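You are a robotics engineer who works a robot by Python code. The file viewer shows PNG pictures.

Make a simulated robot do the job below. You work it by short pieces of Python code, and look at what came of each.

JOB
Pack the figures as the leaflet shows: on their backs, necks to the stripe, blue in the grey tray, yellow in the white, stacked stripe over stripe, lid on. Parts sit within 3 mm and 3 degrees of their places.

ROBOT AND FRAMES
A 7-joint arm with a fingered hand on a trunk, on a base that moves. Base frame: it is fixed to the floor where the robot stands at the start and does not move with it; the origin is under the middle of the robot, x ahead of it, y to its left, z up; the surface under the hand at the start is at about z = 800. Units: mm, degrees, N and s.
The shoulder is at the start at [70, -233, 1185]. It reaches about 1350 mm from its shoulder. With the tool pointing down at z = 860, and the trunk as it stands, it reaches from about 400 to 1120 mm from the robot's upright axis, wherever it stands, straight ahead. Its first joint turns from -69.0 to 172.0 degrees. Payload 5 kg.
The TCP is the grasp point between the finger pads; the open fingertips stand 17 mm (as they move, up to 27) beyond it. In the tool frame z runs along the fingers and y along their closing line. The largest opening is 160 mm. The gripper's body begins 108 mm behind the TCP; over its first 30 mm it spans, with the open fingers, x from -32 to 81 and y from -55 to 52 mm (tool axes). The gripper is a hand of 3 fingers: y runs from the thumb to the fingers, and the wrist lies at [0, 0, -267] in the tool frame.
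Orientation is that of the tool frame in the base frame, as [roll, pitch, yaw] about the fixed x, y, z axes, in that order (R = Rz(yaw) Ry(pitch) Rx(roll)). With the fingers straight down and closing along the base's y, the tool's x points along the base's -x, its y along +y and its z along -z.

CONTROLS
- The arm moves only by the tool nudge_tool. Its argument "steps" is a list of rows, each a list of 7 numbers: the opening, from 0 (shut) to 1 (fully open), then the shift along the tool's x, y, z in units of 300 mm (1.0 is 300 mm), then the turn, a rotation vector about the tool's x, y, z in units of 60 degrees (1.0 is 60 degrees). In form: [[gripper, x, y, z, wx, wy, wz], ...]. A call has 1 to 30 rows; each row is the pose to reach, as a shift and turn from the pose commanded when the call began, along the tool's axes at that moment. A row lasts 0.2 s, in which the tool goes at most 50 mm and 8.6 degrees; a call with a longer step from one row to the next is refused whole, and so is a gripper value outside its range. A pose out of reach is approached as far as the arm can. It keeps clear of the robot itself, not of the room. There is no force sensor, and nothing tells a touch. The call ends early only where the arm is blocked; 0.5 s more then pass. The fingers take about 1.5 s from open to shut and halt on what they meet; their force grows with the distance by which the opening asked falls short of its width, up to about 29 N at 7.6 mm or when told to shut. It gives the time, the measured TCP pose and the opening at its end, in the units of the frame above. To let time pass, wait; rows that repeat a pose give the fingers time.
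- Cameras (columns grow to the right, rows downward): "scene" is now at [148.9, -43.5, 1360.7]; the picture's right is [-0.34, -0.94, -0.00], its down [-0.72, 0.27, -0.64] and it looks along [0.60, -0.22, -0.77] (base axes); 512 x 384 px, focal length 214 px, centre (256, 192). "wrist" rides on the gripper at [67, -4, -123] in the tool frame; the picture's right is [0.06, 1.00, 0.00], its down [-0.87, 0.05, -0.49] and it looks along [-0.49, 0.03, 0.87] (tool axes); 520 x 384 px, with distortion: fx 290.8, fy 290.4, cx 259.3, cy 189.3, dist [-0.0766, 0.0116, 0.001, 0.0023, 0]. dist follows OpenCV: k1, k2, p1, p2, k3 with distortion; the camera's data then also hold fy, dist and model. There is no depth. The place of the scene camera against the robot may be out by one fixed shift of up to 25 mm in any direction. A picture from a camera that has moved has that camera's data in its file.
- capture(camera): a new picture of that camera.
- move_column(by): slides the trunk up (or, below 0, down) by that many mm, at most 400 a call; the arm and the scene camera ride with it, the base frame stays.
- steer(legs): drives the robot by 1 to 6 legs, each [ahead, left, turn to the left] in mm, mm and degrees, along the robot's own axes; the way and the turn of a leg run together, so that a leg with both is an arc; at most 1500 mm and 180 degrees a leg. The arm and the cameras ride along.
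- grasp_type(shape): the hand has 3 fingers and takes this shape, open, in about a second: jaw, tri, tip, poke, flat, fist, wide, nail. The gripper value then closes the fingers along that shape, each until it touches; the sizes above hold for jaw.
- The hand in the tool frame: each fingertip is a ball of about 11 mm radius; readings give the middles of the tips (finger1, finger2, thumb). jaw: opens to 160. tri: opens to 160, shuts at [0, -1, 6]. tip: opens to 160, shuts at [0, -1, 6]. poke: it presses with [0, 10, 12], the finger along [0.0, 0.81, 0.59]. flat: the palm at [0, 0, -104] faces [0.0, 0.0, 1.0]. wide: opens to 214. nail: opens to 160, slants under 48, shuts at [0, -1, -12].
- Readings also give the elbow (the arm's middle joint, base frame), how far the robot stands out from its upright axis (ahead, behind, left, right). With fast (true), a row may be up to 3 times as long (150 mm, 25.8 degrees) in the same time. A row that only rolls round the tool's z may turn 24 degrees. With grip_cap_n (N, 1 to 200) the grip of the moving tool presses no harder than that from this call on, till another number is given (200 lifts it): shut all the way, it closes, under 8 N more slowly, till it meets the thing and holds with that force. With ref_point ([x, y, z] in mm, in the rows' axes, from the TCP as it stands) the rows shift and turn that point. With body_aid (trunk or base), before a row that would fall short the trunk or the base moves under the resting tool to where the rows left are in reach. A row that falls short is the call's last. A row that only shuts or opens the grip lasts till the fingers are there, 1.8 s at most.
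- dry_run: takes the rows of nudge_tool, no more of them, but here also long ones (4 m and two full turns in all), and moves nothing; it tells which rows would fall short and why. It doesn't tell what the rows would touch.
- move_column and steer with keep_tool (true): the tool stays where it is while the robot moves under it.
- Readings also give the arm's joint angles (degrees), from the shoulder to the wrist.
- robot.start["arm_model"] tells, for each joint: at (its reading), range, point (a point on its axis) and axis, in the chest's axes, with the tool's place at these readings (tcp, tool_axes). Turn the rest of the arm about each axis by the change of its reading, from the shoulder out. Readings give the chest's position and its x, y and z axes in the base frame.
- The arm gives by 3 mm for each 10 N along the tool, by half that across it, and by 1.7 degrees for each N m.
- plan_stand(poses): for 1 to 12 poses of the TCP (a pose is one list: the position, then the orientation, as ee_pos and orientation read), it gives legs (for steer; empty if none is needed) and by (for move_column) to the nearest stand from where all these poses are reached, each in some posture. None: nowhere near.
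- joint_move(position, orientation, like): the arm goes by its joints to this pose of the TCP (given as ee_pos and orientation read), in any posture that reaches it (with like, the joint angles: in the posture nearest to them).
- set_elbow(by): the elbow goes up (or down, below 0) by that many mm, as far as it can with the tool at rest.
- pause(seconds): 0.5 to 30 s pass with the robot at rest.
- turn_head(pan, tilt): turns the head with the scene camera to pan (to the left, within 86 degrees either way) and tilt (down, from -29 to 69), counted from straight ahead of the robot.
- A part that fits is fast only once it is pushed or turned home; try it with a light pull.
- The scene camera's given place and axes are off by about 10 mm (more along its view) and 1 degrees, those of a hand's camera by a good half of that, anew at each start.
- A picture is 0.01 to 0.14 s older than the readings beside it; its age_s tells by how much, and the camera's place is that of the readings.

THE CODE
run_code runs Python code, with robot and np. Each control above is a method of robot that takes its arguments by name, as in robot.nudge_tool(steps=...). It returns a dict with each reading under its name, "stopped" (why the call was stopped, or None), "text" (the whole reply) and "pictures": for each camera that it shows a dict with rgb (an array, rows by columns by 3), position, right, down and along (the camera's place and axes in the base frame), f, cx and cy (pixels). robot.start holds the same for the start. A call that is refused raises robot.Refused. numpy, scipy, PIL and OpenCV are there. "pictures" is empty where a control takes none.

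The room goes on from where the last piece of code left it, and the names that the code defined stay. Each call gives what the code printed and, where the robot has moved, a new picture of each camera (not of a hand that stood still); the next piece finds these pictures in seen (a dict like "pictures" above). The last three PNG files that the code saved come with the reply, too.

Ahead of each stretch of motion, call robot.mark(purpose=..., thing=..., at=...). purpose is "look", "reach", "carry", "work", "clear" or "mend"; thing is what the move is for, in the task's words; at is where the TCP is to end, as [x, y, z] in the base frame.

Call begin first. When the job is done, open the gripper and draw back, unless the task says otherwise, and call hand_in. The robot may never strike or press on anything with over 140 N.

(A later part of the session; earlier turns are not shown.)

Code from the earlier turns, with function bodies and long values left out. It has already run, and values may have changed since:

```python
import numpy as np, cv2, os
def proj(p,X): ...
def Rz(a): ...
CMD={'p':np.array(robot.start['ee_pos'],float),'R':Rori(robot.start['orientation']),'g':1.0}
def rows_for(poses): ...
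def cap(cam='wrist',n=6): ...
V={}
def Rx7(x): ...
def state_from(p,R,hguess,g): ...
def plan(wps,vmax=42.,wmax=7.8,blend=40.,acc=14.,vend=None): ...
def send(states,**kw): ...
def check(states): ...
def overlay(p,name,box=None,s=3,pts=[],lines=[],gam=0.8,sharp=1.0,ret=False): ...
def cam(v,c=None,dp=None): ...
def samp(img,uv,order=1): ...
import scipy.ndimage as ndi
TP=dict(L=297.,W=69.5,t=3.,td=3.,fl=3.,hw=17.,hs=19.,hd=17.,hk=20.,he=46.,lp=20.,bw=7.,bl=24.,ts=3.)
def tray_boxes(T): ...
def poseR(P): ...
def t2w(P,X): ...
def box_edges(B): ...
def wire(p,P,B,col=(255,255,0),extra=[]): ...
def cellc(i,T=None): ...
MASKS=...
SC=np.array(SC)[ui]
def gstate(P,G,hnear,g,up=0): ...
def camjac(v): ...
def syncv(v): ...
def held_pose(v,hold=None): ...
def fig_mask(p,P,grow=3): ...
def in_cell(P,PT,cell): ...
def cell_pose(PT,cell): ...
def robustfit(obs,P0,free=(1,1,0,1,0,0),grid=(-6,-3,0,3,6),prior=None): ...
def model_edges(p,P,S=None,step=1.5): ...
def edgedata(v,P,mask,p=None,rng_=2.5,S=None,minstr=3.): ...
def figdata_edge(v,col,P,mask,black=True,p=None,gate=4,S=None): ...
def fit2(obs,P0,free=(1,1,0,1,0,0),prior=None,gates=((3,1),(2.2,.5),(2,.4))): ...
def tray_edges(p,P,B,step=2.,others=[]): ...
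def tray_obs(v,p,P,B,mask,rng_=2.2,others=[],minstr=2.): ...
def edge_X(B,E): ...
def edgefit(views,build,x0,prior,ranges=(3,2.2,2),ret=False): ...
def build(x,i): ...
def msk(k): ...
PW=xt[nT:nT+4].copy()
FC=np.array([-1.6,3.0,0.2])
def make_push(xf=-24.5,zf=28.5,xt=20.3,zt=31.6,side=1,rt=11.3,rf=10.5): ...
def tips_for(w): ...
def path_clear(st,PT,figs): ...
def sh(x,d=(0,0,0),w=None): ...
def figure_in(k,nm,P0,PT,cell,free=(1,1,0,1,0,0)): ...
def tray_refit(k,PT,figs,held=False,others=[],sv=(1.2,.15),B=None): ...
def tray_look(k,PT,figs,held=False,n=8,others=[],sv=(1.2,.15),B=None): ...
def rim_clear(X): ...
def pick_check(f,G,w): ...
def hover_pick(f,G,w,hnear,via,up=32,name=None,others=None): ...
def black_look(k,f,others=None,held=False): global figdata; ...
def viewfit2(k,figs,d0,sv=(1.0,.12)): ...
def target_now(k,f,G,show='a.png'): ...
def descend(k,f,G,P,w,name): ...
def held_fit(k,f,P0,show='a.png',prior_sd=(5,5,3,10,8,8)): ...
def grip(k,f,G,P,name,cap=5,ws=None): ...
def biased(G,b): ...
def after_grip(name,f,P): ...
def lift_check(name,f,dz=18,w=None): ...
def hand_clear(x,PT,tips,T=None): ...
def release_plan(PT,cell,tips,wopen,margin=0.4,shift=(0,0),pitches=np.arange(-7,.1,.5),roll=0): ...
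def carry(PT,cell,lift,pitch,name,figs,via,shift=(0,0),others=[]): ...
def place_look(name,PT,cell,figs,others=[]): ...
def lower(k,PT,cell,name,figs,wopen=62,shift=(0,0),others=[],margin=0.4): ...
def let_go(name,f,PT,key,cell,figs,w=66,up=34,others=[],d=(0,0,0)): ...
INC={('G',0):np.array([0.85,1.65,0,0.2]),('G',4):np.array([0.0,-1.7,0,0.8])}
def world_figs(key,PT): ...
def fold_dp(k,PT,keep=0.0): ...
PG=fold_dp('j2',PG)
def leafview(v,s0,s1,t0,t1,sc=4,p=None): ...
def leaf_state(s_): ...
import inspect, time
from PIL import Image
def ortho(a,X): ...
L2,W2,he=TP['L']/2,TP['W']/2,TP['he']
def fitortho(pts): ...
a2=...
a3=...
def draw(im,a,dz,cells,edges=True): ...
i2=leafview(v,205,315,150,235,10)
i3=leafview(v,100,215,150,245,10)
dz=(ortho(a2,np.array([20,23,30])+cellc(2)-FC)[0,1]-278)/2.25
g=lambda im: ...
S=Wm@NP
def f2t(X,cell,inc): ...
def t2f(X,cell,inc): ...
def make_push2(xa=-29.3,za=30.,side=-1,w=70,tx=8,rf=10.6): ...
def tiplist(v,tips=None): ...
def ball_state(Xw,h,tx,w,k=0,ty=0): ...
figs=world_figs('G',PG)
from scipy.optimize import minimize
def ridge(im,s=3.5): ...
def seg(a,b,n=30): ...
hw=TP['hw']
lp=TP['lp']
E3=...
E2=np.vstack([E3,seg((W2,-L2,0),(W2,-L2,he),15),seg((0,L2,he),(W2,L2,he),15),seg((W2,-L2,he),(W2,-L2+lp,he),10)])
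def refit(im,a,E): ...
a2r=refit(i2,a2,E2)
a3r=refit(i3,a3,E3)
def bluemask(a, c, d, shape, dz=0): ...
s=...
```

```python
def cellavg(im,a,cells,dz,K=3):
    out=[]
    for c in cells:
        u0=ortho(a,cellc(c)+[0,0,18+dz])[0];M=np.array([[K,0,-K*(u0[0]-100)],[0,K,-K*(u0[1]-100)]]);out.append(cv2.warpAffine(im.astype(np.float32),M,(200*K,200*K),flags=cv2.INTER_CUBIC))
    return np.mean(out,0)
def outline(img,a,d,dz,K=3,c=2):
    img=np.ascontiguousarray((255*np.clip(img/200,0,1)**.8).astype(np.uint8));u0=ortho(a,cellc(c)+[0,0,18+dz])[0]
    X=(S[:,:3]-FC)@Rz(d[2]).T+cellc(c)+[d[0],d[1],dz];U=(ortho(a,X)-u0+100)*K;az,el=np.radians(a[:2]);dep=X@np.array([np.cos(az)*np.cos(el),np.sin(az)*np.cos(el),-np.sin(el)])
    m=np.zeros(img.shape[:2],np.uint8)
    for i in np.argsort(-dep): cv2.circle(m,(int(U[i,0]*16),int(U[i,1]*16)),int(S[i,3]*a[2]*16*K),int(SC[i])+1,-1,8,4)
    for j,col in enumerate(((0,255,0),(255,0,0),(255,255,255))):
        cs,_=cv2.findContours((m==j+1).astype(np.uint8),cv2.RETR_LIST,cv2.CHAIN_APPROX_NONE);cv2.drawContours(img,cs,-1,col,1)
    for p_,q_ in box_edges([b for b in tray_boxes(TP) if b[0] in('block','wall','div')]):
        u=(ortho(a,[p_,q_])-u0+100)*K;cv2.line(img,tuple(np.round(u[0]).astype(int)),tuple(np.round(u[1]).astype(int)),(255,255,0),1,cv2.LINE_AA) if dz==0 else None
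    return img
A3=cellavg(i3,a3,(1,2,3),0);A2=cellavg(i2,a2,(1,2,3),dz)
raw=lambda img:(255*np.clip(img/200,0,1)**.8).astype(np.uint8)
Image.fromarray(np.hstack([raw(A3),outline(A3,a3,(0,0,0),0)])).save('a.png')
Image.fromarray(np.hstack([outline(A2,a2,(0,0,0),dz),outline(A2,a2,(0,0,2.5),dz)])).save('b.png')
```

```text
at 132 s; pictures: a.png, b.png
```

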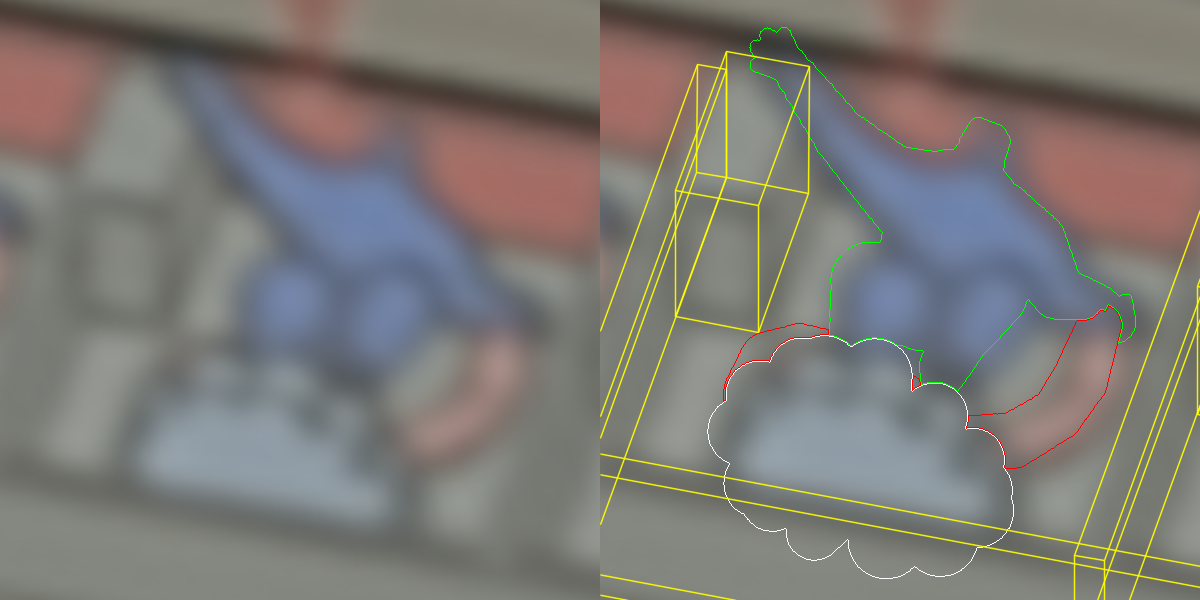

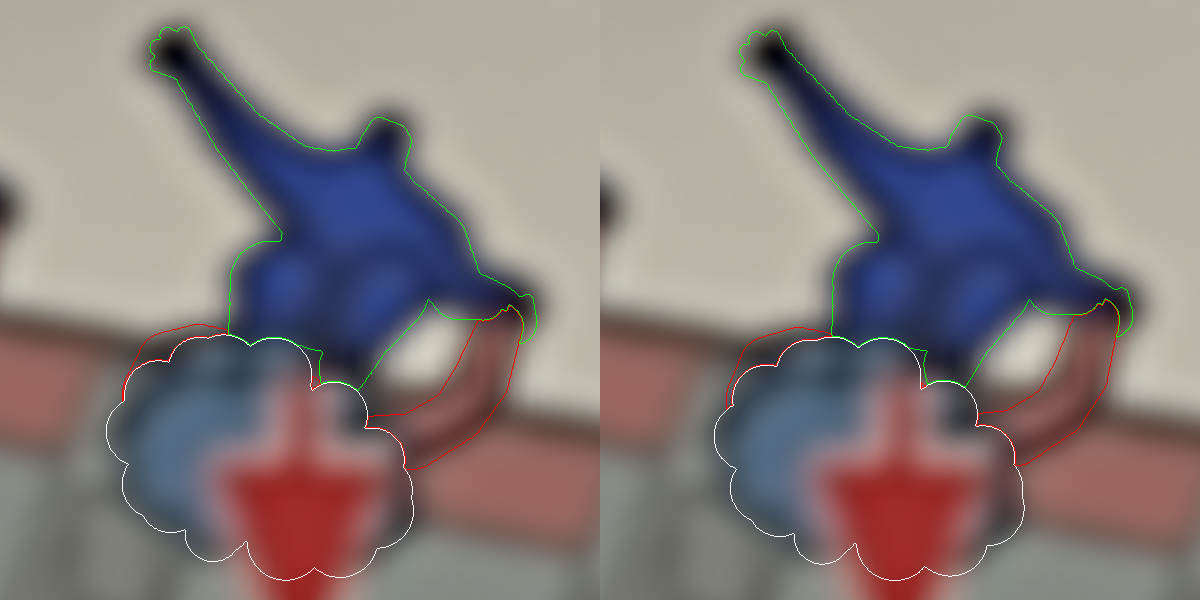

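```python
def render_leaf(a,d,K=1,c0=2,T=TP,half=100):
    az,el=np.radians(a[:2]);r=np.array([np.sin(az),-np.cos(az),0]);f=np.array([np.cos(az),np.sin(az),0]);up=f*np.sin(el)+np.array([0,0,1.])*np.cos(el);vd=np.cross(r,up)*-1
    if vd[2]>0: vd=-vd
    C0=cellc(c0)+[0,0,18];n=2*half*K;uu,vv=np.meshgrid((np.arange(n)/K-half)/a[2],(np.arange(n)/K-half)/a[2]/(1+a[9]))
    O=C0+uu[...,None]*r-(vv-a[6]*uu)[...,None]*up-vd*200
    dep=np.full((n,n),1e9);idm=np.zeros((n,n),int);N=np.zeros((n,n,3))
    for nm,lo,hi in tray_boxes(T):
        t1=(np.array(lo)-O)/vd;t2=(np.array(hi)-O)/vd;tn=np.minimum(t1,t2);ax=tn.argmax(2);tn=tn.max(2);tf=np.maximum(t1,t2).min(2);k=(tn<tf)&(tn<dep-1e-3)
        dep[k]=tn[k];idm[k]=1+ax[k]+(3 if nm=='stripe' else 0);N[k]=-np.eye(3)[ax[k]]*np.sign(vd)
    for c in (c0-1,c0,c0+1):
        X=(S[:,:3]-FC)@Rz(d[2]).T+cellc(c)+[d[0],d[1],0]
        for i in range(len(S)):
            q=X[i]-C0;u=int((q@r*a[2]+half)*K);w=int((-(q@up)*a[2]+half)*K);m=int(S[i,3]*a[2]*K+4*K);sl=np.s_[max(w-m,0):max(w+m,0),max(u-m,0):max(u+m,0)]
            oc=X[i]-O[sl];b=oc@vd;h2=S[i,3]**2-(oc**2).sum(-1)+b*b;t=b-np.sqrt(np.maximum(h2,0));k=(h2>0)&(t<dep[sl])
            dep[sl][k]=t[k];idm[sl][k]=7+SC[i];N[sl][k]=((O[sl]+t[...,None]*vd-X[i])/S[i,3])[k]
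    return dep,idm,N
def leaf_design(dep,idm,N,sig,tex=5,off=0):
    # lines as a drawing program makes them: change of part, depth or normal between texels
    h=tex//2;e=np.zeros(dep.shape,bool)
    for ax in (0,1):
        A=lambda z:np.roll(z,h,ax);Bq=lambda z:np.roll(z,-(tex-h),ax)
        e|=(np.abs(A(dep)-Bq(dep))>4)|((A(N)*Bq(N)).sum(2)<.6)
    cols=[(idm==k)&~e for k in range(1,10)]+[e&(idm<7)&(idm!=4),e&(idm==4),e&(idm==7),e&(idm==8),e&(idm==9)]+[((idm==7)&~e)*N[...,j] for j in range(3)]
    return np.stack([cv2.GaussianBlur(c.astype(np.float32),(0,0),sig) for c in cols],-1)
A3s=cellavg(i3,a3,(1,2,3),0,K=1);yy,xx=np.mgrid[:200,:200];msk3=(yy>38+(xx-30)*.187)&(yy<185)&(xx>12)&(xx<188)
def lcost(p,ret=False):
    dep,idm,N=render_leaf(a3,p[:3]);D=leaf_design(dep,idm,N,p[5]);D=cv2.warpAffine(D.reshape(200,200,-1),np.array([[1,0,p[3]],[0,1,p[4]]]),(200,200),flags=cv2.INTER_LINEAR,borderMode=cv2.BORDER_REPLICATE) if D.shape[2]<=4 else np.stack([cv2.warpAffine(D[...,j],np.array([[1,0,p[3]],[0,1,p[4]]]),(200,200),flags=cv2.INTER_CUBIC,borderMode=cv2.BORDER_REPLICATE) for j in range(D.shape[2])],-1)
    w=np.linalg.lstsq(D[msk3],A3s[msk3],rcond=None)[0]
    if ret: return D@w
    return np.sqrt(((D[msk3]@w-A3s[msk3])**2).mean())
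t0=time.time();print(lcost([0,0,0,0,0,3]),time.time()-t0)
s=minimize(lcost,[0,0,0,0,1,3],method='Nelder-Mead',options=dict(initial_simplex=np.array([0,0,0,0,1,3.])+np.vstack([np.zeros(6),np.diag([-1,1,2,2,2,.7])]),xatol=.05,fatol=2e-3,maxfev=160));print(np.round(s.x,2),s.fun)
Image.fromarray(np.hstack([raw(A3s),raw(lcost(s.x,True)),np.clip(128+(A3s-lcost(s.x,True))*4*msk3[...,None],0,255).astype(np.uint8)])).resize((1500,500),Image.BICUBIC).save('a.png')
```

```text
Traceback (most recent call last):
  File "code117", line 31, in <module>
    t0=time.time();print(lcost([0,0,0,0,0,3]),time.time()-t0)
                         ~~~~~^^^^^^^^^^^^^^^
  File "code117", line 27, in lcost
    dep,idm,N=render_leaf(a3,p[:3]);D=leaf_design(dep,idm,N,p[5]);D=cv2.warpAffine(D.reshape(200,200,-1),np.array([[1,0,p[3]],[0,1,p[4]]]),(200,200),flags=cv2.INTER_LINEAR,borderMode=cv2.BORDER_REPLICATE) if D.shape[2]<=4 else np.stack([cv2.warpAffine(D[...,j],np.array([[1,0,p[3]],[0,1,p[4]]]),(200,200),flags=cv2.INTER_CUBIC,borderMode=cv2.BORDER_REPLICATE) for j in range(D.shape[2])],-1)
                                                                                                                                                                                                                                             ~~~~~~~~~~~~~~^^^^^^^^^^^^^^^^^^^^^^^^^^^^^^^^^^^^^^^^^^^^^^^^^^^^^^^^^^^^^^^^^^^^^^^^^^^^^^^^^^^^^^^^^^^^^^^^^^^^^^^^^^^^
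cv2.error: OpenCV(4.12.0) /io/opencv/modules/imgproc/src/imgwarp.cpp:2729: error: (-215:Assertion failed) (M0.type() == CV_32F || M0.type() == CV_64F) && M0.rows == 2 && M0.cols == 3 in function 'warpAffine'
at 132 s; pictures: none, as the robot has not moved
```

```python
def lcost(p,ret=False,T=TP):
    p=np.array(p,float);dep,idm,N=render_leaf(a3,p[:3],T=T);D=leaf_design(dep,idm,N,p[5]);M=np.array([[1,0,p[3]],[0,1,p[4]]],float)
    D=np.stack([cv2.warpAffine(np.ascontiguousarray(D[...,j]),M,(200,200),flags=cv2.INTER_CUBIC,borderMode=cv2.BORDER_REPLICATE) for j in range(D.shape[2])],-1)
    w=np.linalg.lstsq(D[msk3],A3s[msk3],rcond=None)[0]
    if ret: return D@w
    return np.sqrt(((D[msk3]@w-A3s[msk3])**2).mean())
t0=time.time();print(lcost([0,0,0,0,0,3]),time.time()-t0)
s=minimize(lcost,[0,0,0,0,1,3],method='Nelder-Mead',options=dict(initial_simplex=np.array([0,0,0,0,1,3.])+np.vstack([np.zeros(6),np.diag([-1,1,2,2,2,.7])]),xatol=.05,fatol=2e-3,maxfev=140));print(np.round(s.x,2),s.fun)
Image.fromarray(np.hstack([raw(A3s),raw(lcost(s.x,True)),np.clip(128+(A3s-lcost(s.x,True))*4*msk3[...,None],0,255).astype(np.uint8)])).resize((1500,500),Image.BICUBIC).save('a.png')
```

```text
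8.016943 0.2531726360321045
[-0.75 -1.06 -1.    1.06  2.16  5.34] 5.272683143615723
at 132 s; pictures: a.png
```

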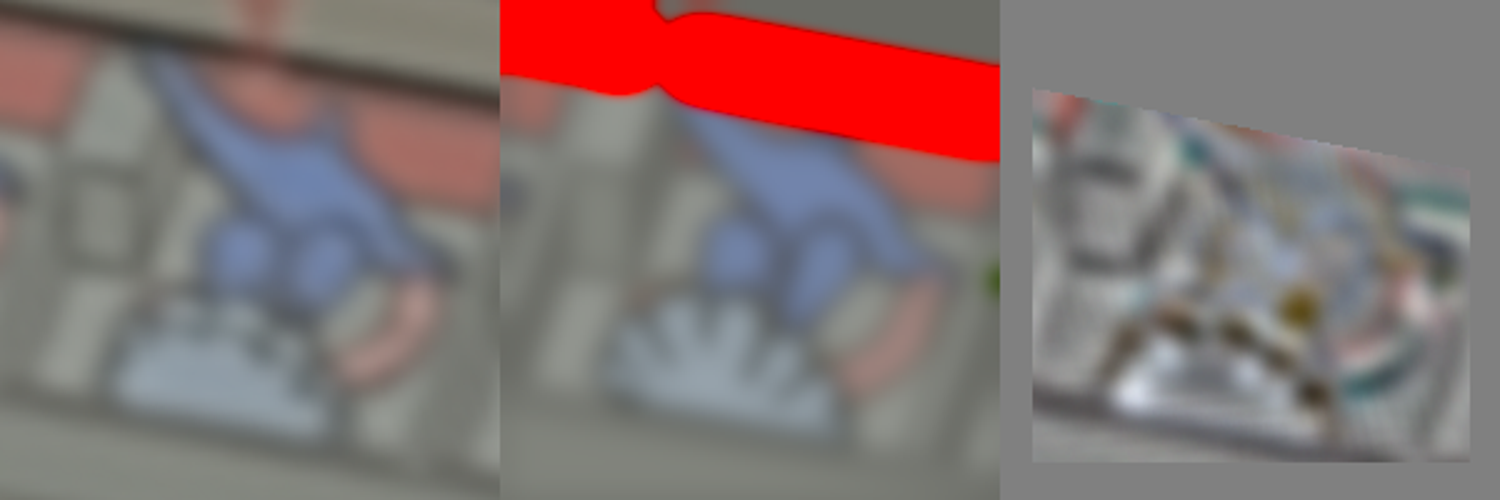

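```python
v=V['l0']
Image.fromarray(np.vstack([g(leafview(v,255,315,160,200,20)),g(leafview(v,150,210,165,215,20))])).save('a.png')
Image.fromarray(g(leafview(v,130,290,15,130,8))).save('b.png')
Image.fromarray(g(leafview(v,290,420,15,130,9))).save('c.png')
print(list(V.keys()))
for k,vv in V.items():
    if 'tp' not in vv: continue
    p=cam(vv)
    for nm,PT in (('W',PW),('G',PG)):
        for sx in (-1,1):
            X=t2w(PT,[[sx*34,yy_,0] for yy_ in (-130,0,130)]);uv=proj(p,X);d=p['position']-X;ok=(uv[:,0]>0)&(uv[:,0]<520)&(uv[:,1]>0)&(uv[:,1]<384)&((X-p['position'])@p['along']>50)
            hor=d@poseR(PT)[:,0]*sx
            if ok.any() and (hor[ok]/d[ok,2]).max()>.7: print(k,nm,sx,np.round(hor[ok]/d[ok,2],2),np.round(np.linalg.norm(d[ok],axis=1)),np.round(uv[ok]).tolist())
```

```text
['g0', 'f0', 'f1', 'w0', 'f2', 'f3', 'f4', 'f5', 'f6', 'f7', 'f8', 'f9', 'h0', 'h1', 'h2', 'h3', 'h4', 'h5', 'h6', 'i0', 'i1', 'i2', 'i3', 'i4', 'i5', 'j0', 'j1', 'j2', 'l0', 'k0', 'k1', 'k2', 'k3', 'k4', 'k5', 'k6', 'm0', 'm1', 'm2', 'm3', 'm4', 'm5', 'm6', 'm7', 'm8', 'm9', 'm10', 'm11', 'n0', 'n1', 'n2', 'n4', 'n5', 'n6']
f0 W 1 [0.88 0.88 0.88] [408. 453. 527.] [[437.0, 192.0], [380.0, 267.0], [336.0, 322.0]]
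f1 W 1 [1.07 1.07] [319. 363.] [[499.0, 177.0], [423.0, 282.0]]
f2 W 1 [1.27] [322.] [[476.0, 288.0]]
k0 W 1 [1.63] [336.] [[219.0, 366.0]]
k3 W 1 [1.76] [332.] [[220.0, 380.0]]
at 132 s; pictures: a.png, b.png, c.png
```

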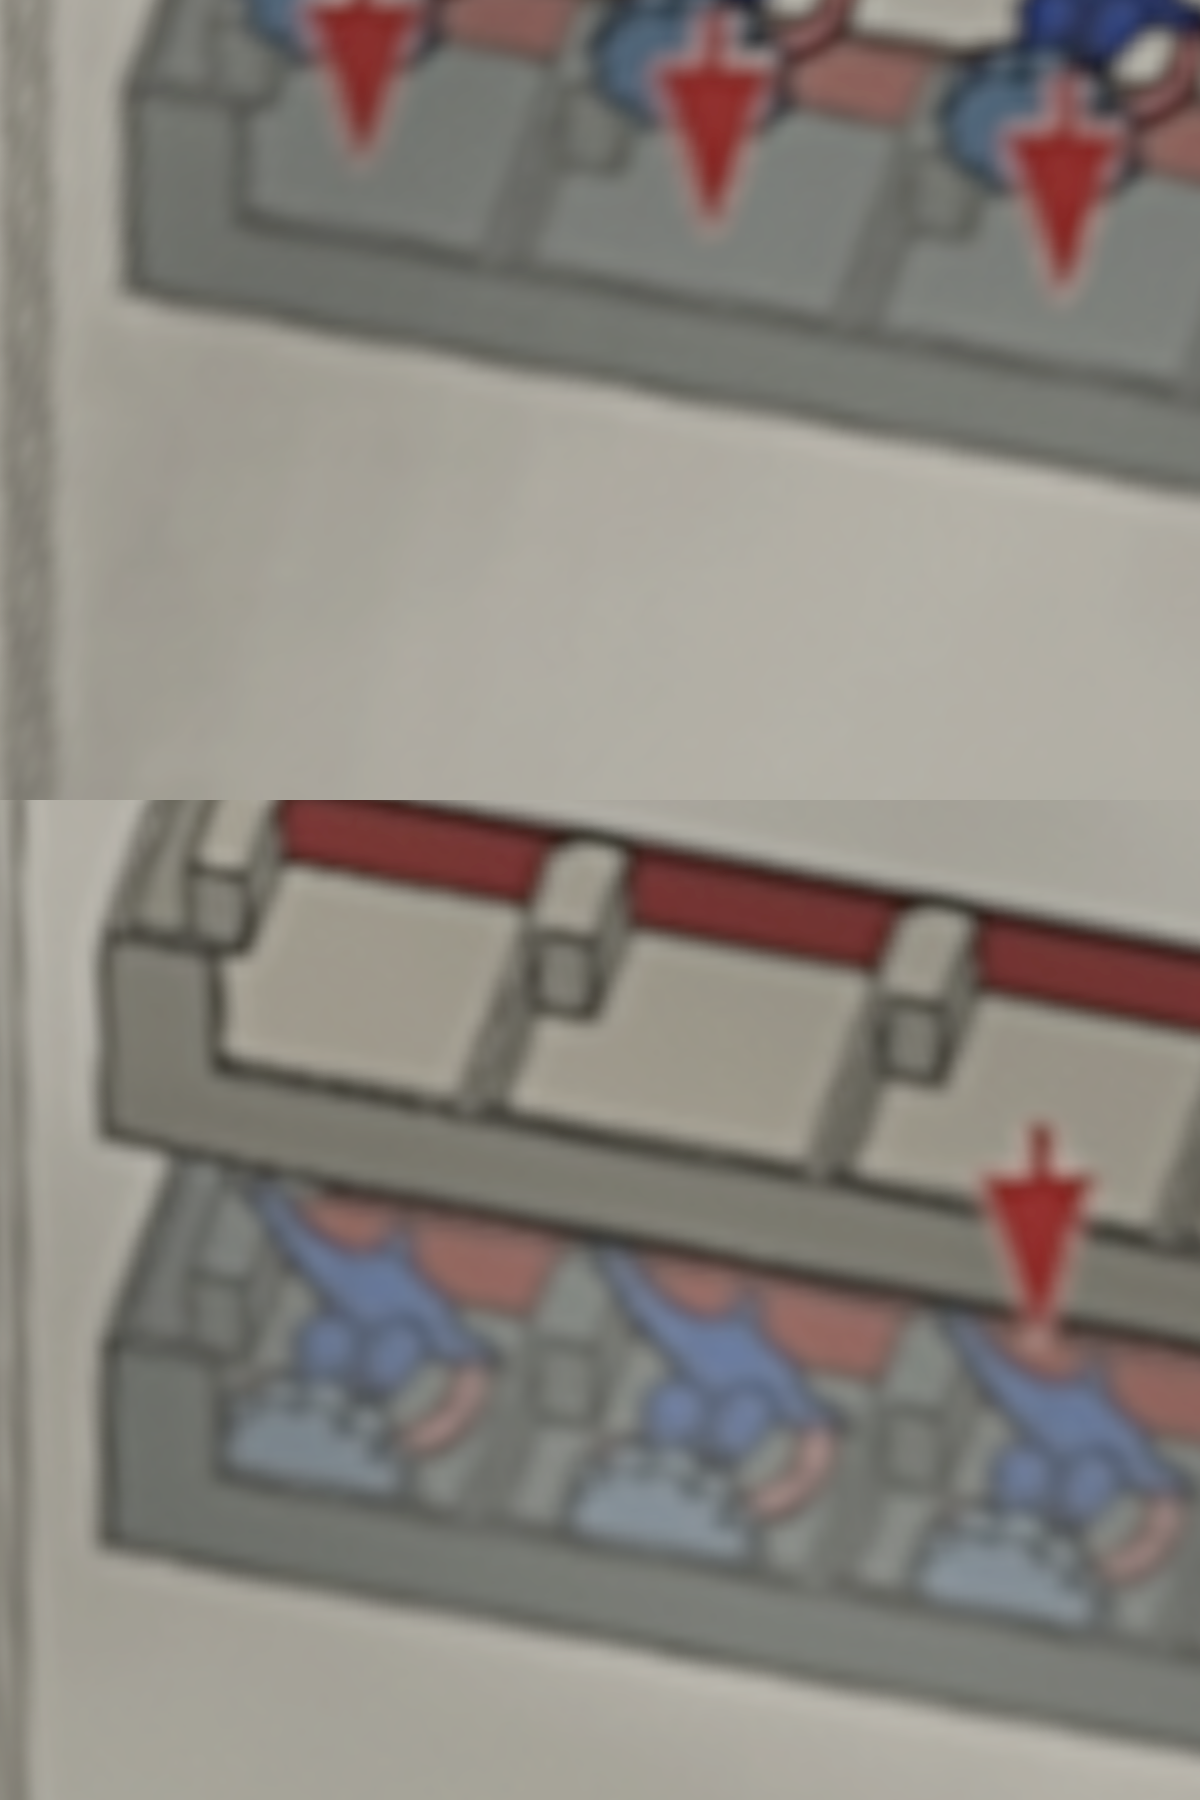

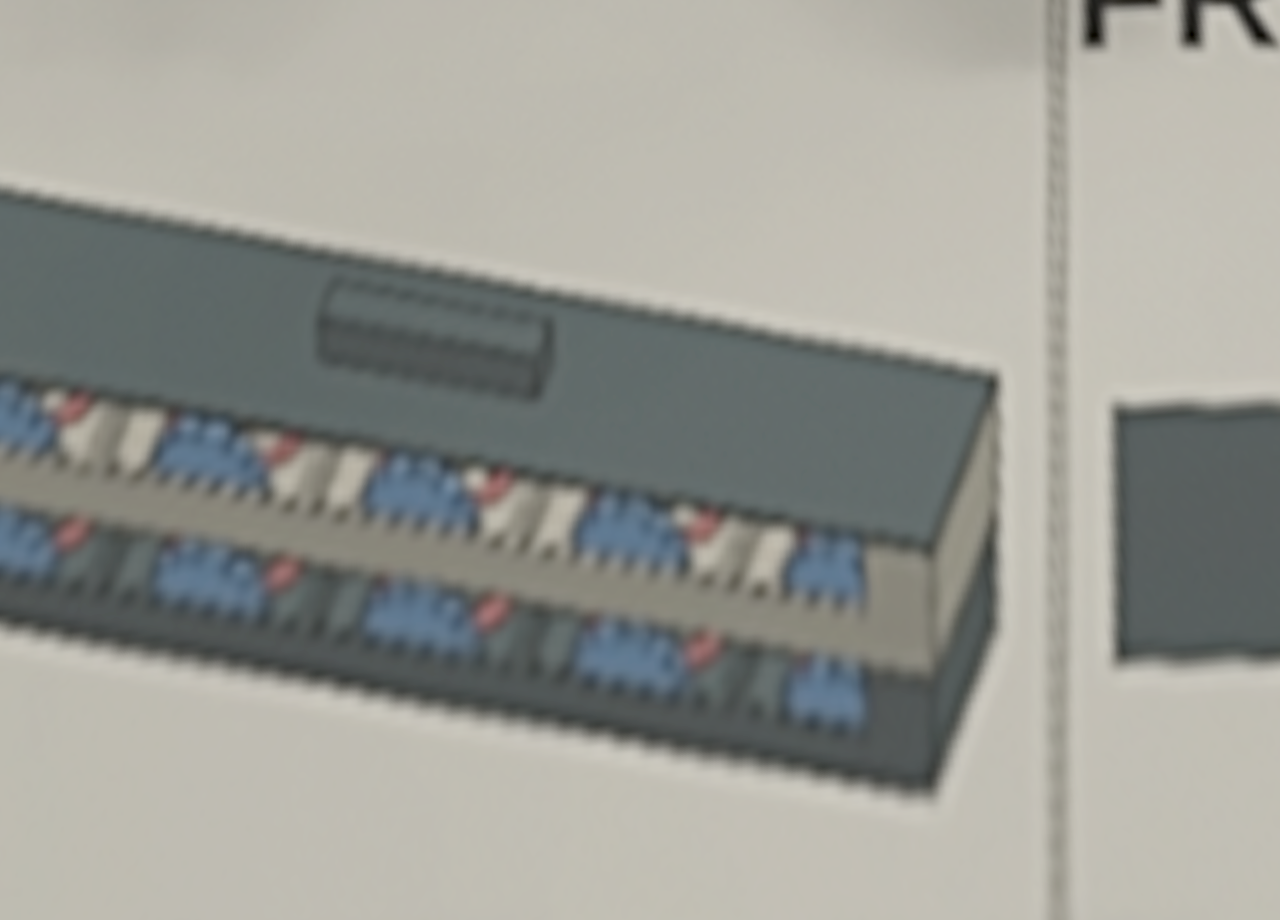

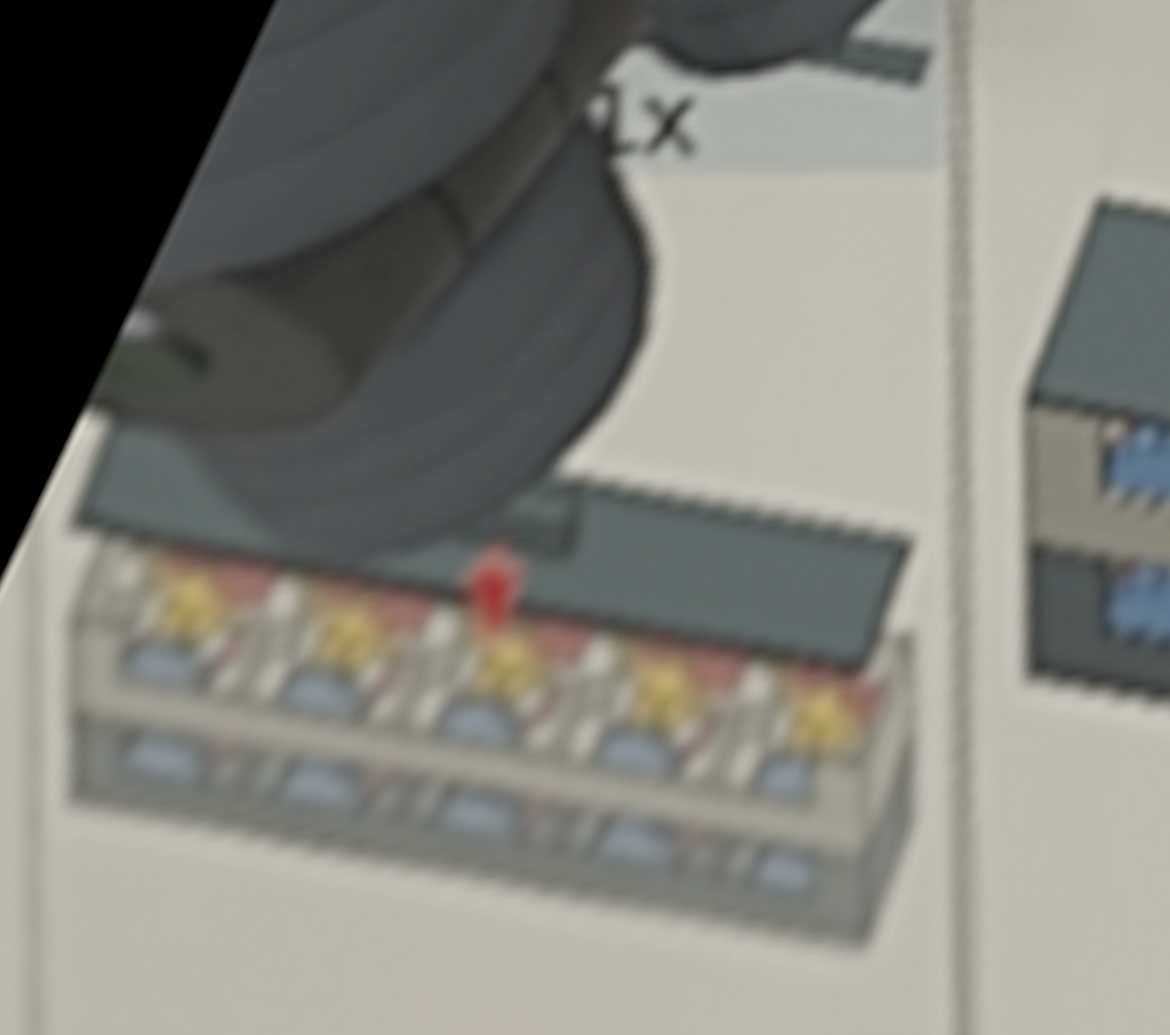

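```python
ims=[]
for k in ('f1','f2'):
    vv=V[k];p=cam(vv);uv=proj(p,t2w(PW,[[34,-145,0],[34,145,0],[-34,145,45],[-34,-145,45]]));print(k,np.round(uv))
    ims.append(overlay(vv,None,(340,130,520,384),3.5,gam=0.7,ret=True))
Image.fromarray(np.hstack(ims)).save('a.png')
overlay(V['f0'],'b.png',(290,130,520,384),4.5,gam=0.7)
sc=cap('scene',8);overlay(sc,'c.png',(130,130,380,240),5,gam=0.8)
```

```text
f1 [[627.  -8.]
 [416. 291.]
 [492. 335.]
 [854.   9.]]
f2 [[  851.  -189.]
 [  468.   299.]
 [  571.   349.]
 [ 3788. -1210.]]
at 132 s; pictures: a.png, b.png, c.png
```

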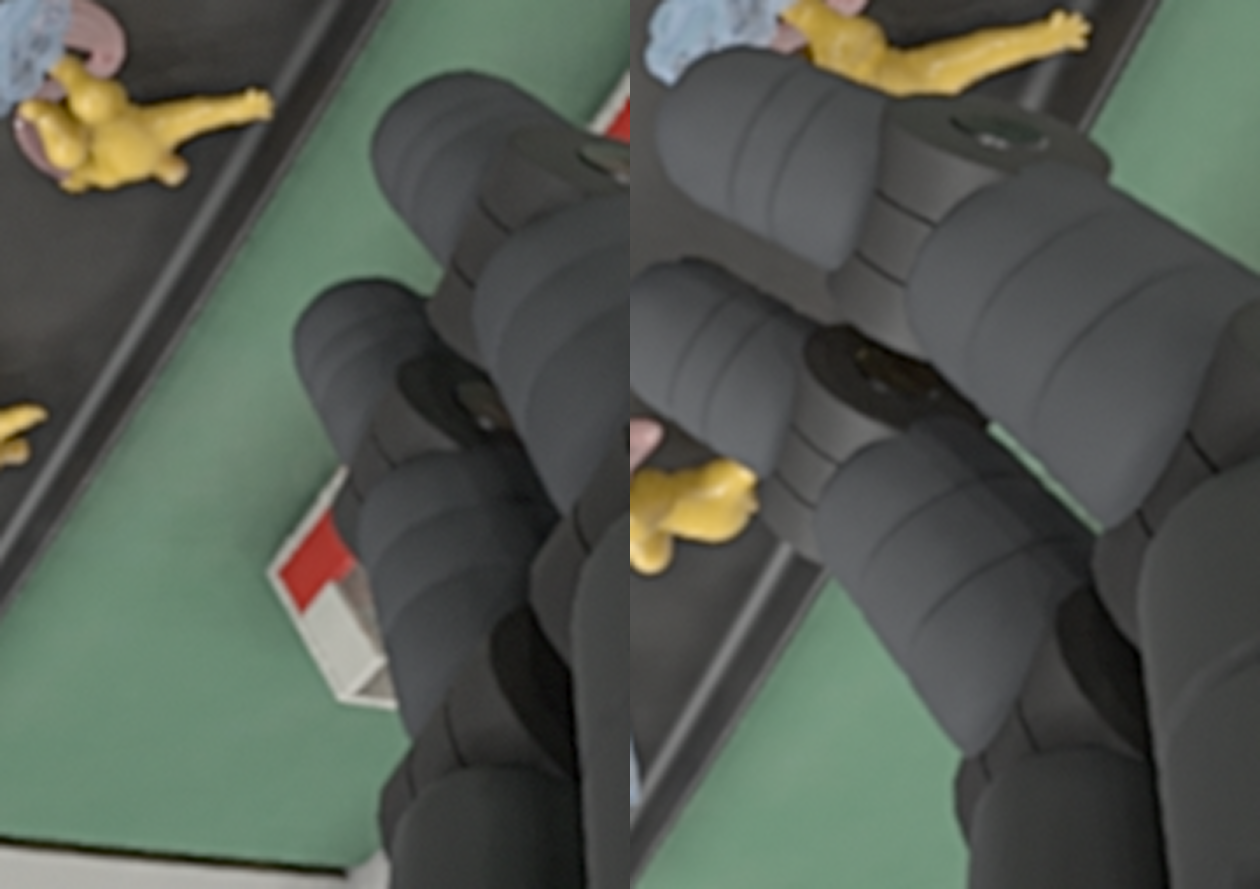

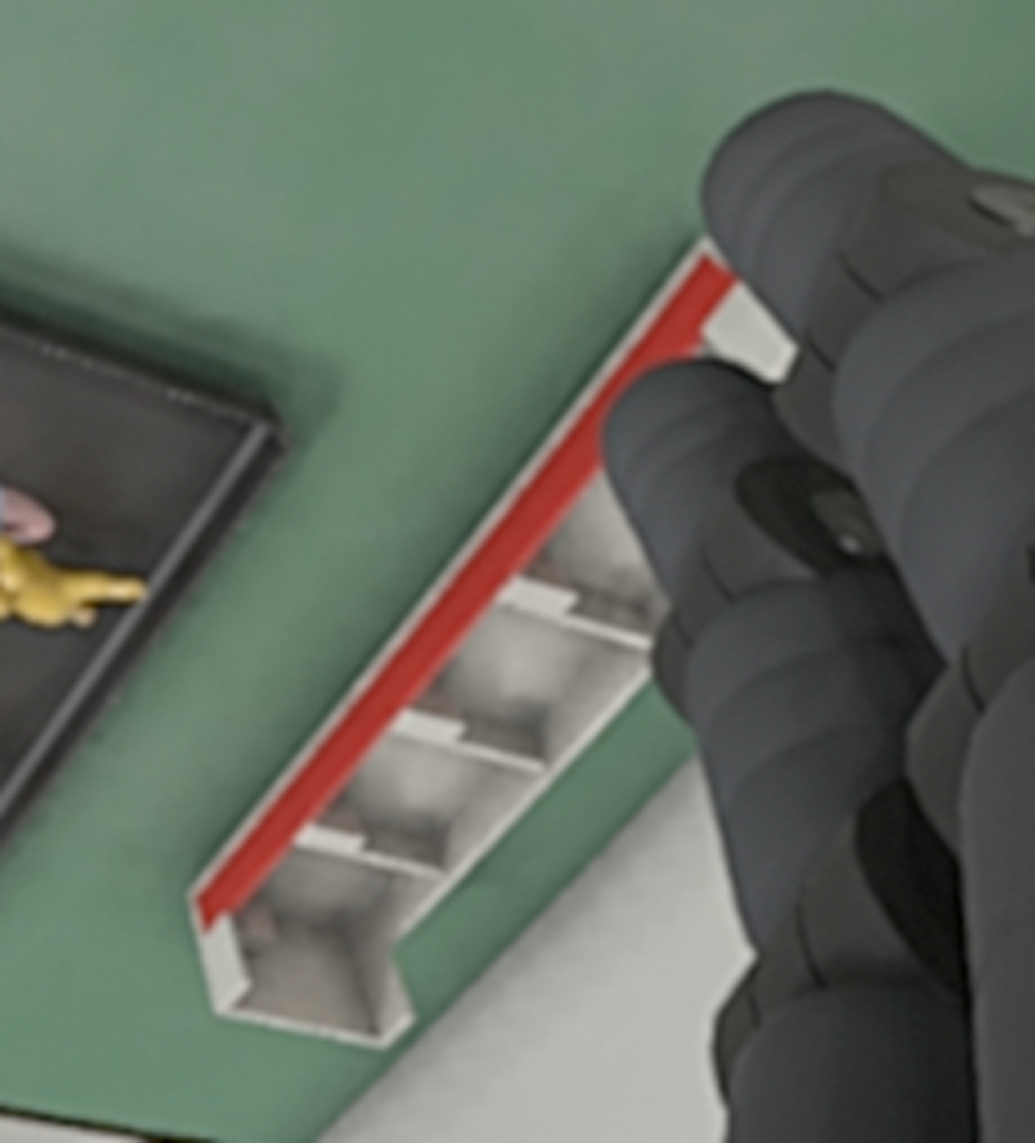

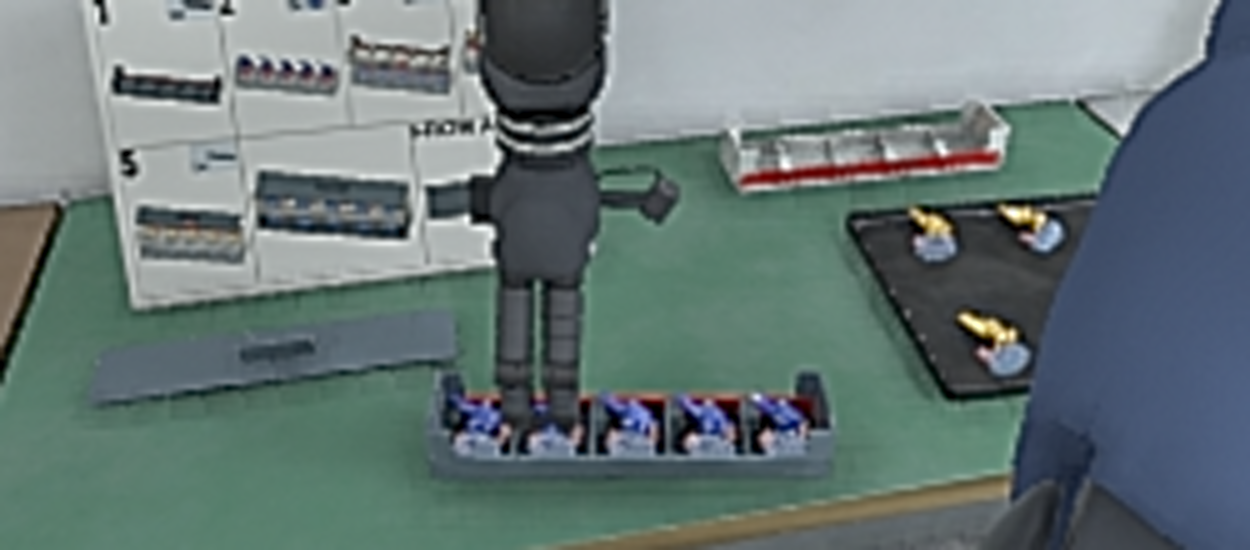

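```python
B=tray_boxes(TP)
for k in ('f0','f1','w0','g0'):
    print(k,np.round(V[k]['tp']),np.round(state_from(V[k]['tp'],V[k]['tR'],0,0)[3:6],1),np.round(V[k].get('dp',np.zeros(6)),2), k in MASKS)
vv=V['f1'];p=cam(vv);a=overlay(vv,None,(405,260,465,345),10,lines=wire(p,PW,B),gam=0.7,ret=True)
vv=V['f0'];p=cam(vv);b=overlay(vv,None,(325,285,390,370),10,lines=wire(p,PW,B),gam=0.7,ret=True)
Image.fromarray(np.hstack([a,b])).save('a.png')
vv=V['w0'];p=cam(vv);overlay(vv,'b.png',None,2.5,lines=wire(p,PW,B),gam=0.7)
vv=V['k0'];p=cam(vv);overlay(vv,'c.png',(170,350,330,384),8,lines=wire(p,PW,B),gam=0.7)
```

```text
f0 [ 639. -190. 1002.] [-1.222e+02 -1.000e-01  1.000e-01] [-0.04  0.04 -0.87  0.06 -0.01  0.05] True
f1 [ 534. -318.  916.] [-128.   -0.    0.] [-0.31  0.19 -0.25 -0.08  0.13 -0.05] True
w0 [ 466. -652. 1072.] [0.1 0.  0.1] [-1.61  1.52  0.06  0.03  0.03  0.11] True
g0 [ 741.  -31. 1072.] [ 0.1 -0.1  0.1] [ 0.5   0.23  0.03  0.01 -0.02 -0.03] True
at 132 s; pictures: a.png, b.png, c.png
```

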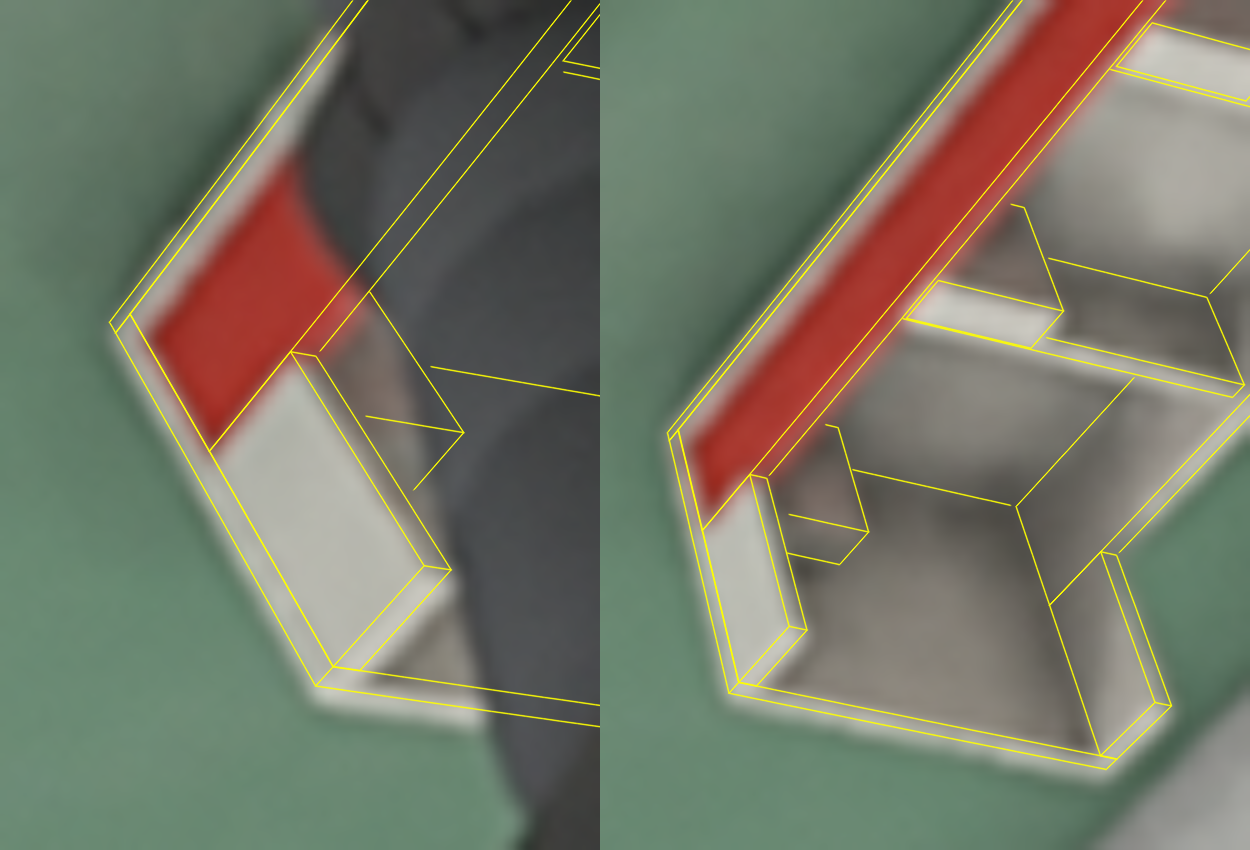

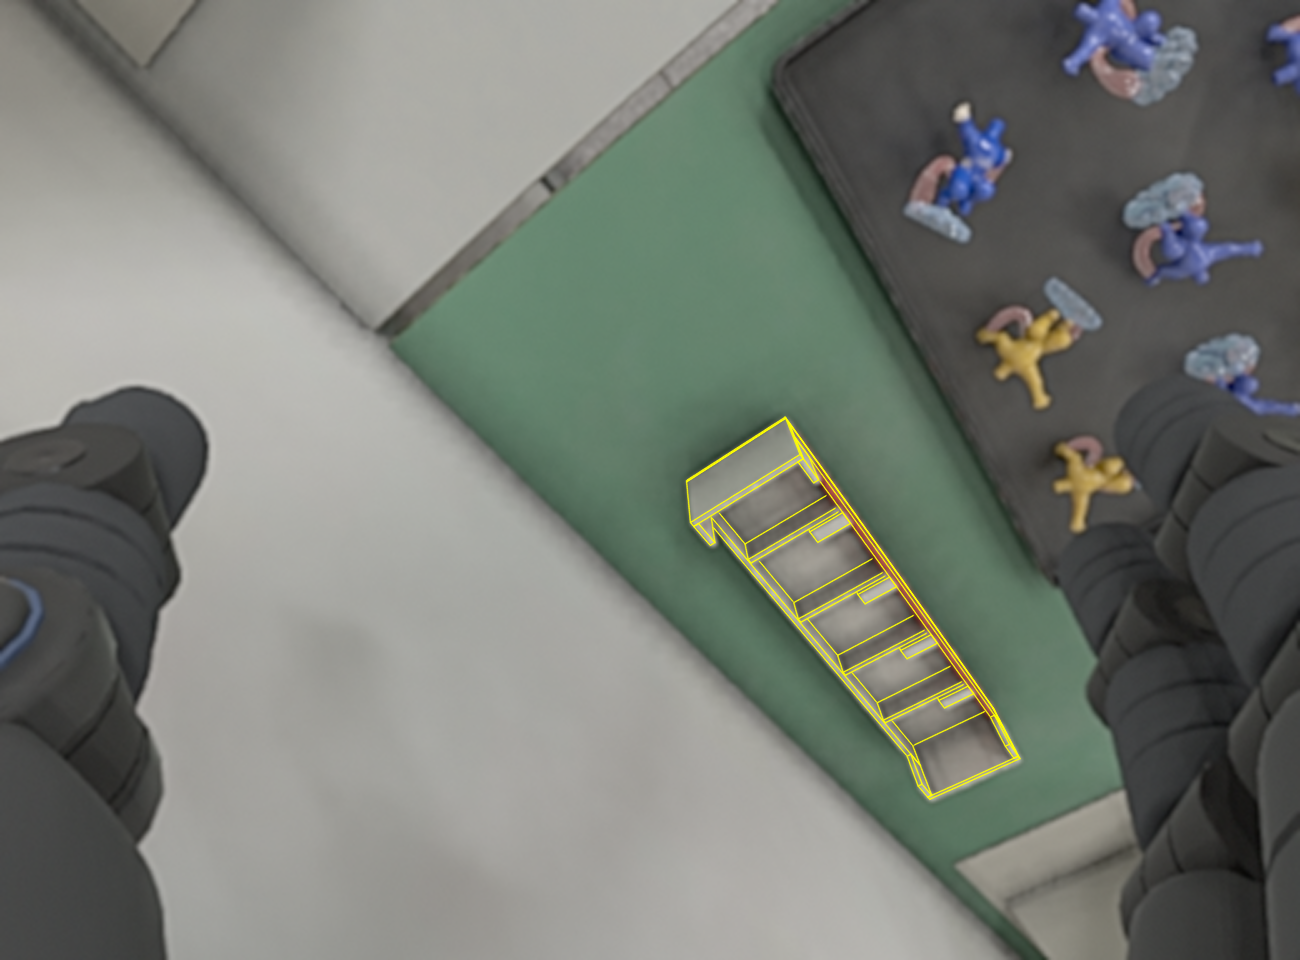

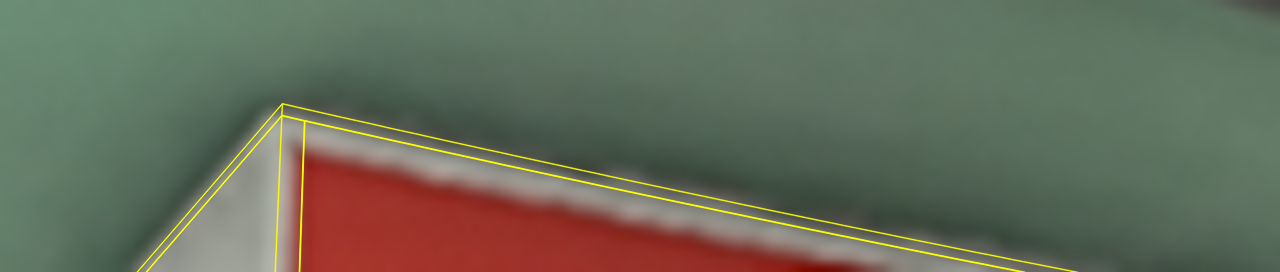

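```python
for k,ys in (('f0',(-100,0)),('f0',(40,130)),('f1',(100,135)),('k0',(100,135)),('k3',(125,140))):
    vv=V[k];p=cam(vv);zs=np.arange(-8,26,.25);pr=[]
    for y_ in np.linspace(*ys,40):
        uv=proj(p,t2w(PW,np.c_[np.full(len(zs),34),np.full(len(zs),y_),zs]));ok=(uv[:,1]<382.5)
        a=samp(np.asarray(vv['rgb'],np.float32),np.minimum(uv,[518,382.9]));a[~ok]=np.nan;pr.append(a)
    pr=np.nanmean(pr,0);d=p['position']-t2w(PW,[34,np.mean(ys),0]);print(k,ys,'ratio %.2f'%(d@poseR(PW)[:,0]/d[2]))
    print('  ',[(z,*np.round(c).astype(int).tolist()) for z,c in zip(zs[8:72:4].tolist(),np.nan_to_num(pr[8:72:4]))])
```

```text
f0 (-100, 0) ratio 0.88
   [(-6.0, 47, 65, 51), (-5.0, 46, 63, 49), (-4.0, 44, 61, 48), (-3.0, 43, 59, 46), (-2.0, 45, 59, 46), (-1.0, 51, 62, 51), (0.0, 64, 71, 60), (1.0, 81, 83, 73), (2.0, 99, 93, 84), (3.0, 114, 99, 90), (4.0, 122, 96, 88), (5.0, 124, 85, 77), (6.0, 122, 68, 61), (7.0, 119, 51, 45), (8.0, 118, 38, 32), (9.0, 120, 31, 25)]
f0 (40, 130) ratio 0.88
   [(-6.0, 48, 65, 51), (-5.0, 47, 64, 50), (-4.0, 48, 63, 49), (-3.0, 51, 63, 51), (-2.0, 58, 68, 56), (-1.0, 69, 75, 64), (0.0, 84, 85, 74), (1.0, 100, 93, 83), (2.0, 113, 97, 88), (3.0, 122, 96, 88), (4.0, 126, 88, 80), (5.0, 127, 76, 68), (6.0, 125, 61, 54), (7.0, 123, 48, 42), (8.0, 123, 38, 32), (9.0, 126, 33, 27)]
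f1 (100, 135) ratio 1.07
   [(-6.0, 53, 69, 56), (-5.0, 50, 66, 53), (-4.0, 47, 62, 50), (-3.0, 46, 59, 48), (-2.0, 48, 59, 48), (-1.0, 58, 66, 56), (0.0, 77, 81, 72), (1.0, 97, 98, 90), (2.0, 111, 107, 99), (3.0, 112, 101, 94), (4.0, 104, 82, 76), (5.0, 93, 60, 54), (6.0, 86, 42, 38), (7.0, 85, 34, 30), (8.0, 87, 32, 28), (9.0, 88, 32, 28)]
code122:6: RuntimeWarning: Mean of empty slice
  pr=np.nanmean(pr,0);d=p['position']-t2w(PW,[34,np.mean(ys),0]);print(k,ys,'ratio %.2f'%(d@poseR(PW)[:,0]/d[2]))
k0 (100, 135) ratio 1.63
   [(-6.0, 47, 63, 50), (-5.0, 44, 60, 47), (-4.0, 42, 56, 45), (-3.0, 40, 53, 43), (-2.0, 42, 52, 42), (-1.0, 46, 53, 45), (0.0, 57, 60, 53), (1.0, 76, 77, 70), (2.0, 99, 97, 89), (3.0, 115, 106, 98), (4.0, 119, 95, 88), (5.0, 114, 68, 61), (6.0, 109, 40, 35), (7.0, 113, 27, 22), (8.0, 119, 25, 19), (9.0, 123, 25, 19)]
k3 (125, 140) ratio 1.76
   [(-6.0, 50, 68, 54), (-5.0, 46, 63, 50), (-4.0, 44, 59, 47), (-3.0, 42, 56, 44), (-2.0, 44, 54, 44), (-1.0, 50, 56, 48), (0.0, 61, 64, 57), (1.0, 80, 81, 73), (2.0, 103, 103, 95), (3.0, 117, 113, 105), (4.0, 123, 103, 95), (5.0, 0, 0, 0), (6.0, 0, 0, 0), (7.0, 0, 0, 0), (8.0, 0, 0, 0), (9.0, 0, 0, 0)]
at 132 s; pictures: none, as the robot has not moved
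```

```python
syncv(V['n6']);x0=CMD['x'].copy()
PW=np.array([699.7,-498.6,805.9,130.9])
GT=dict(R=Rx7([0,0,0,90,0,0]),tcp=np.array([0,0,11.5+5.6]),phi=90,w=68)
xg=gstate(PW,GT,-139,90/160);xh=sh(xg,(0,0,42))
robot.mark(purpose='reach',thing='white tray',at=[float(q) for q in xg[:3]])
a=x0+(xh-x0)*.1;a[2]=900;a[0]-=12
b=x0+(xh-x0)*.5;b[2]=915;b[0]-=45;b[6]=xh[6]
c=x0+(xh-x0)*.92;c[2]=895;c[0]-=10;c[3]=xh[3]+6;c[6]=xh[6]
st=plan([a,b,c,xh],blend=80,acc=12);print(len(st),check(st),xh)
print(robot.dry_run(steps=rows_for([(x[:3],Rx7(x),x[6]) for x in st[::2]+[xg]]))['text'][:900])
```

```text
25 (True, 'every row is in reach') [ 6.997e+02 -4.986e+02  8.650e+02 -1.391e+02  0.000e+00  0.000e+00
  5.625e-01]
every row is in reach
fingertips at the last pose, as now bent (base frame): [[741.0, -521.0, 818.0], [718.0, -541.0, 817.0], [672.0, -465.0, 818.0]]
at 132 s; pictures: scene, wrist
```

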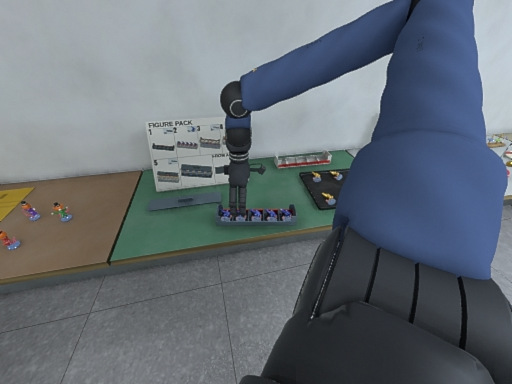

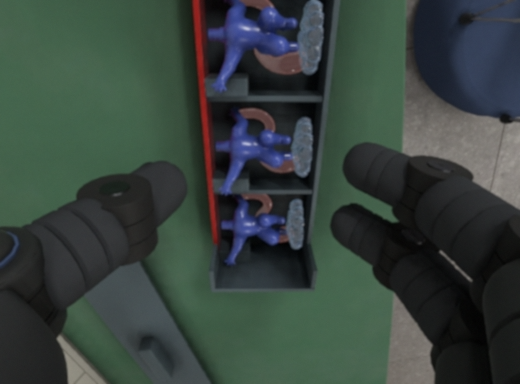

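```python
r=send(st)
v=tray_look('p0',PW,[],sv=(3,.5));p=cam(v)
overlay(v,'a.png',(100,0,420,384),3.3,lines=wire(p,PW,tray_boxes(TP)),gam=0.8)
```

```text
t 137.7 cmd [ 6.997e+02 -4.986e+02  8.650e+02 -1.391e+02  0.000e+00  0.000e+00
  5.600e-01] err [ 4.1 -1.4  0.   0.4  0.2  0.3] w 87.8 q [-21.0, 106.7, -12.7, 52.5, -71.0, 33.1, 108.2]
p0 settled [702.65, -501.32, 864.12, -138.62, 0.26, 0.24] err [2.95, -2.72, -0.88, 0.48, 0.26, 0.24] tips [[15.0, 54.5, 6.3], [-14.7, 55.0, 5.6], [-0.3, -56.3, 4.8]]
dp [-0.11, 1.09, -0.43, 0.34, 0.13, 0.16] 831 0.24
at 138 s; pictures: scene, wrist, a.png
```

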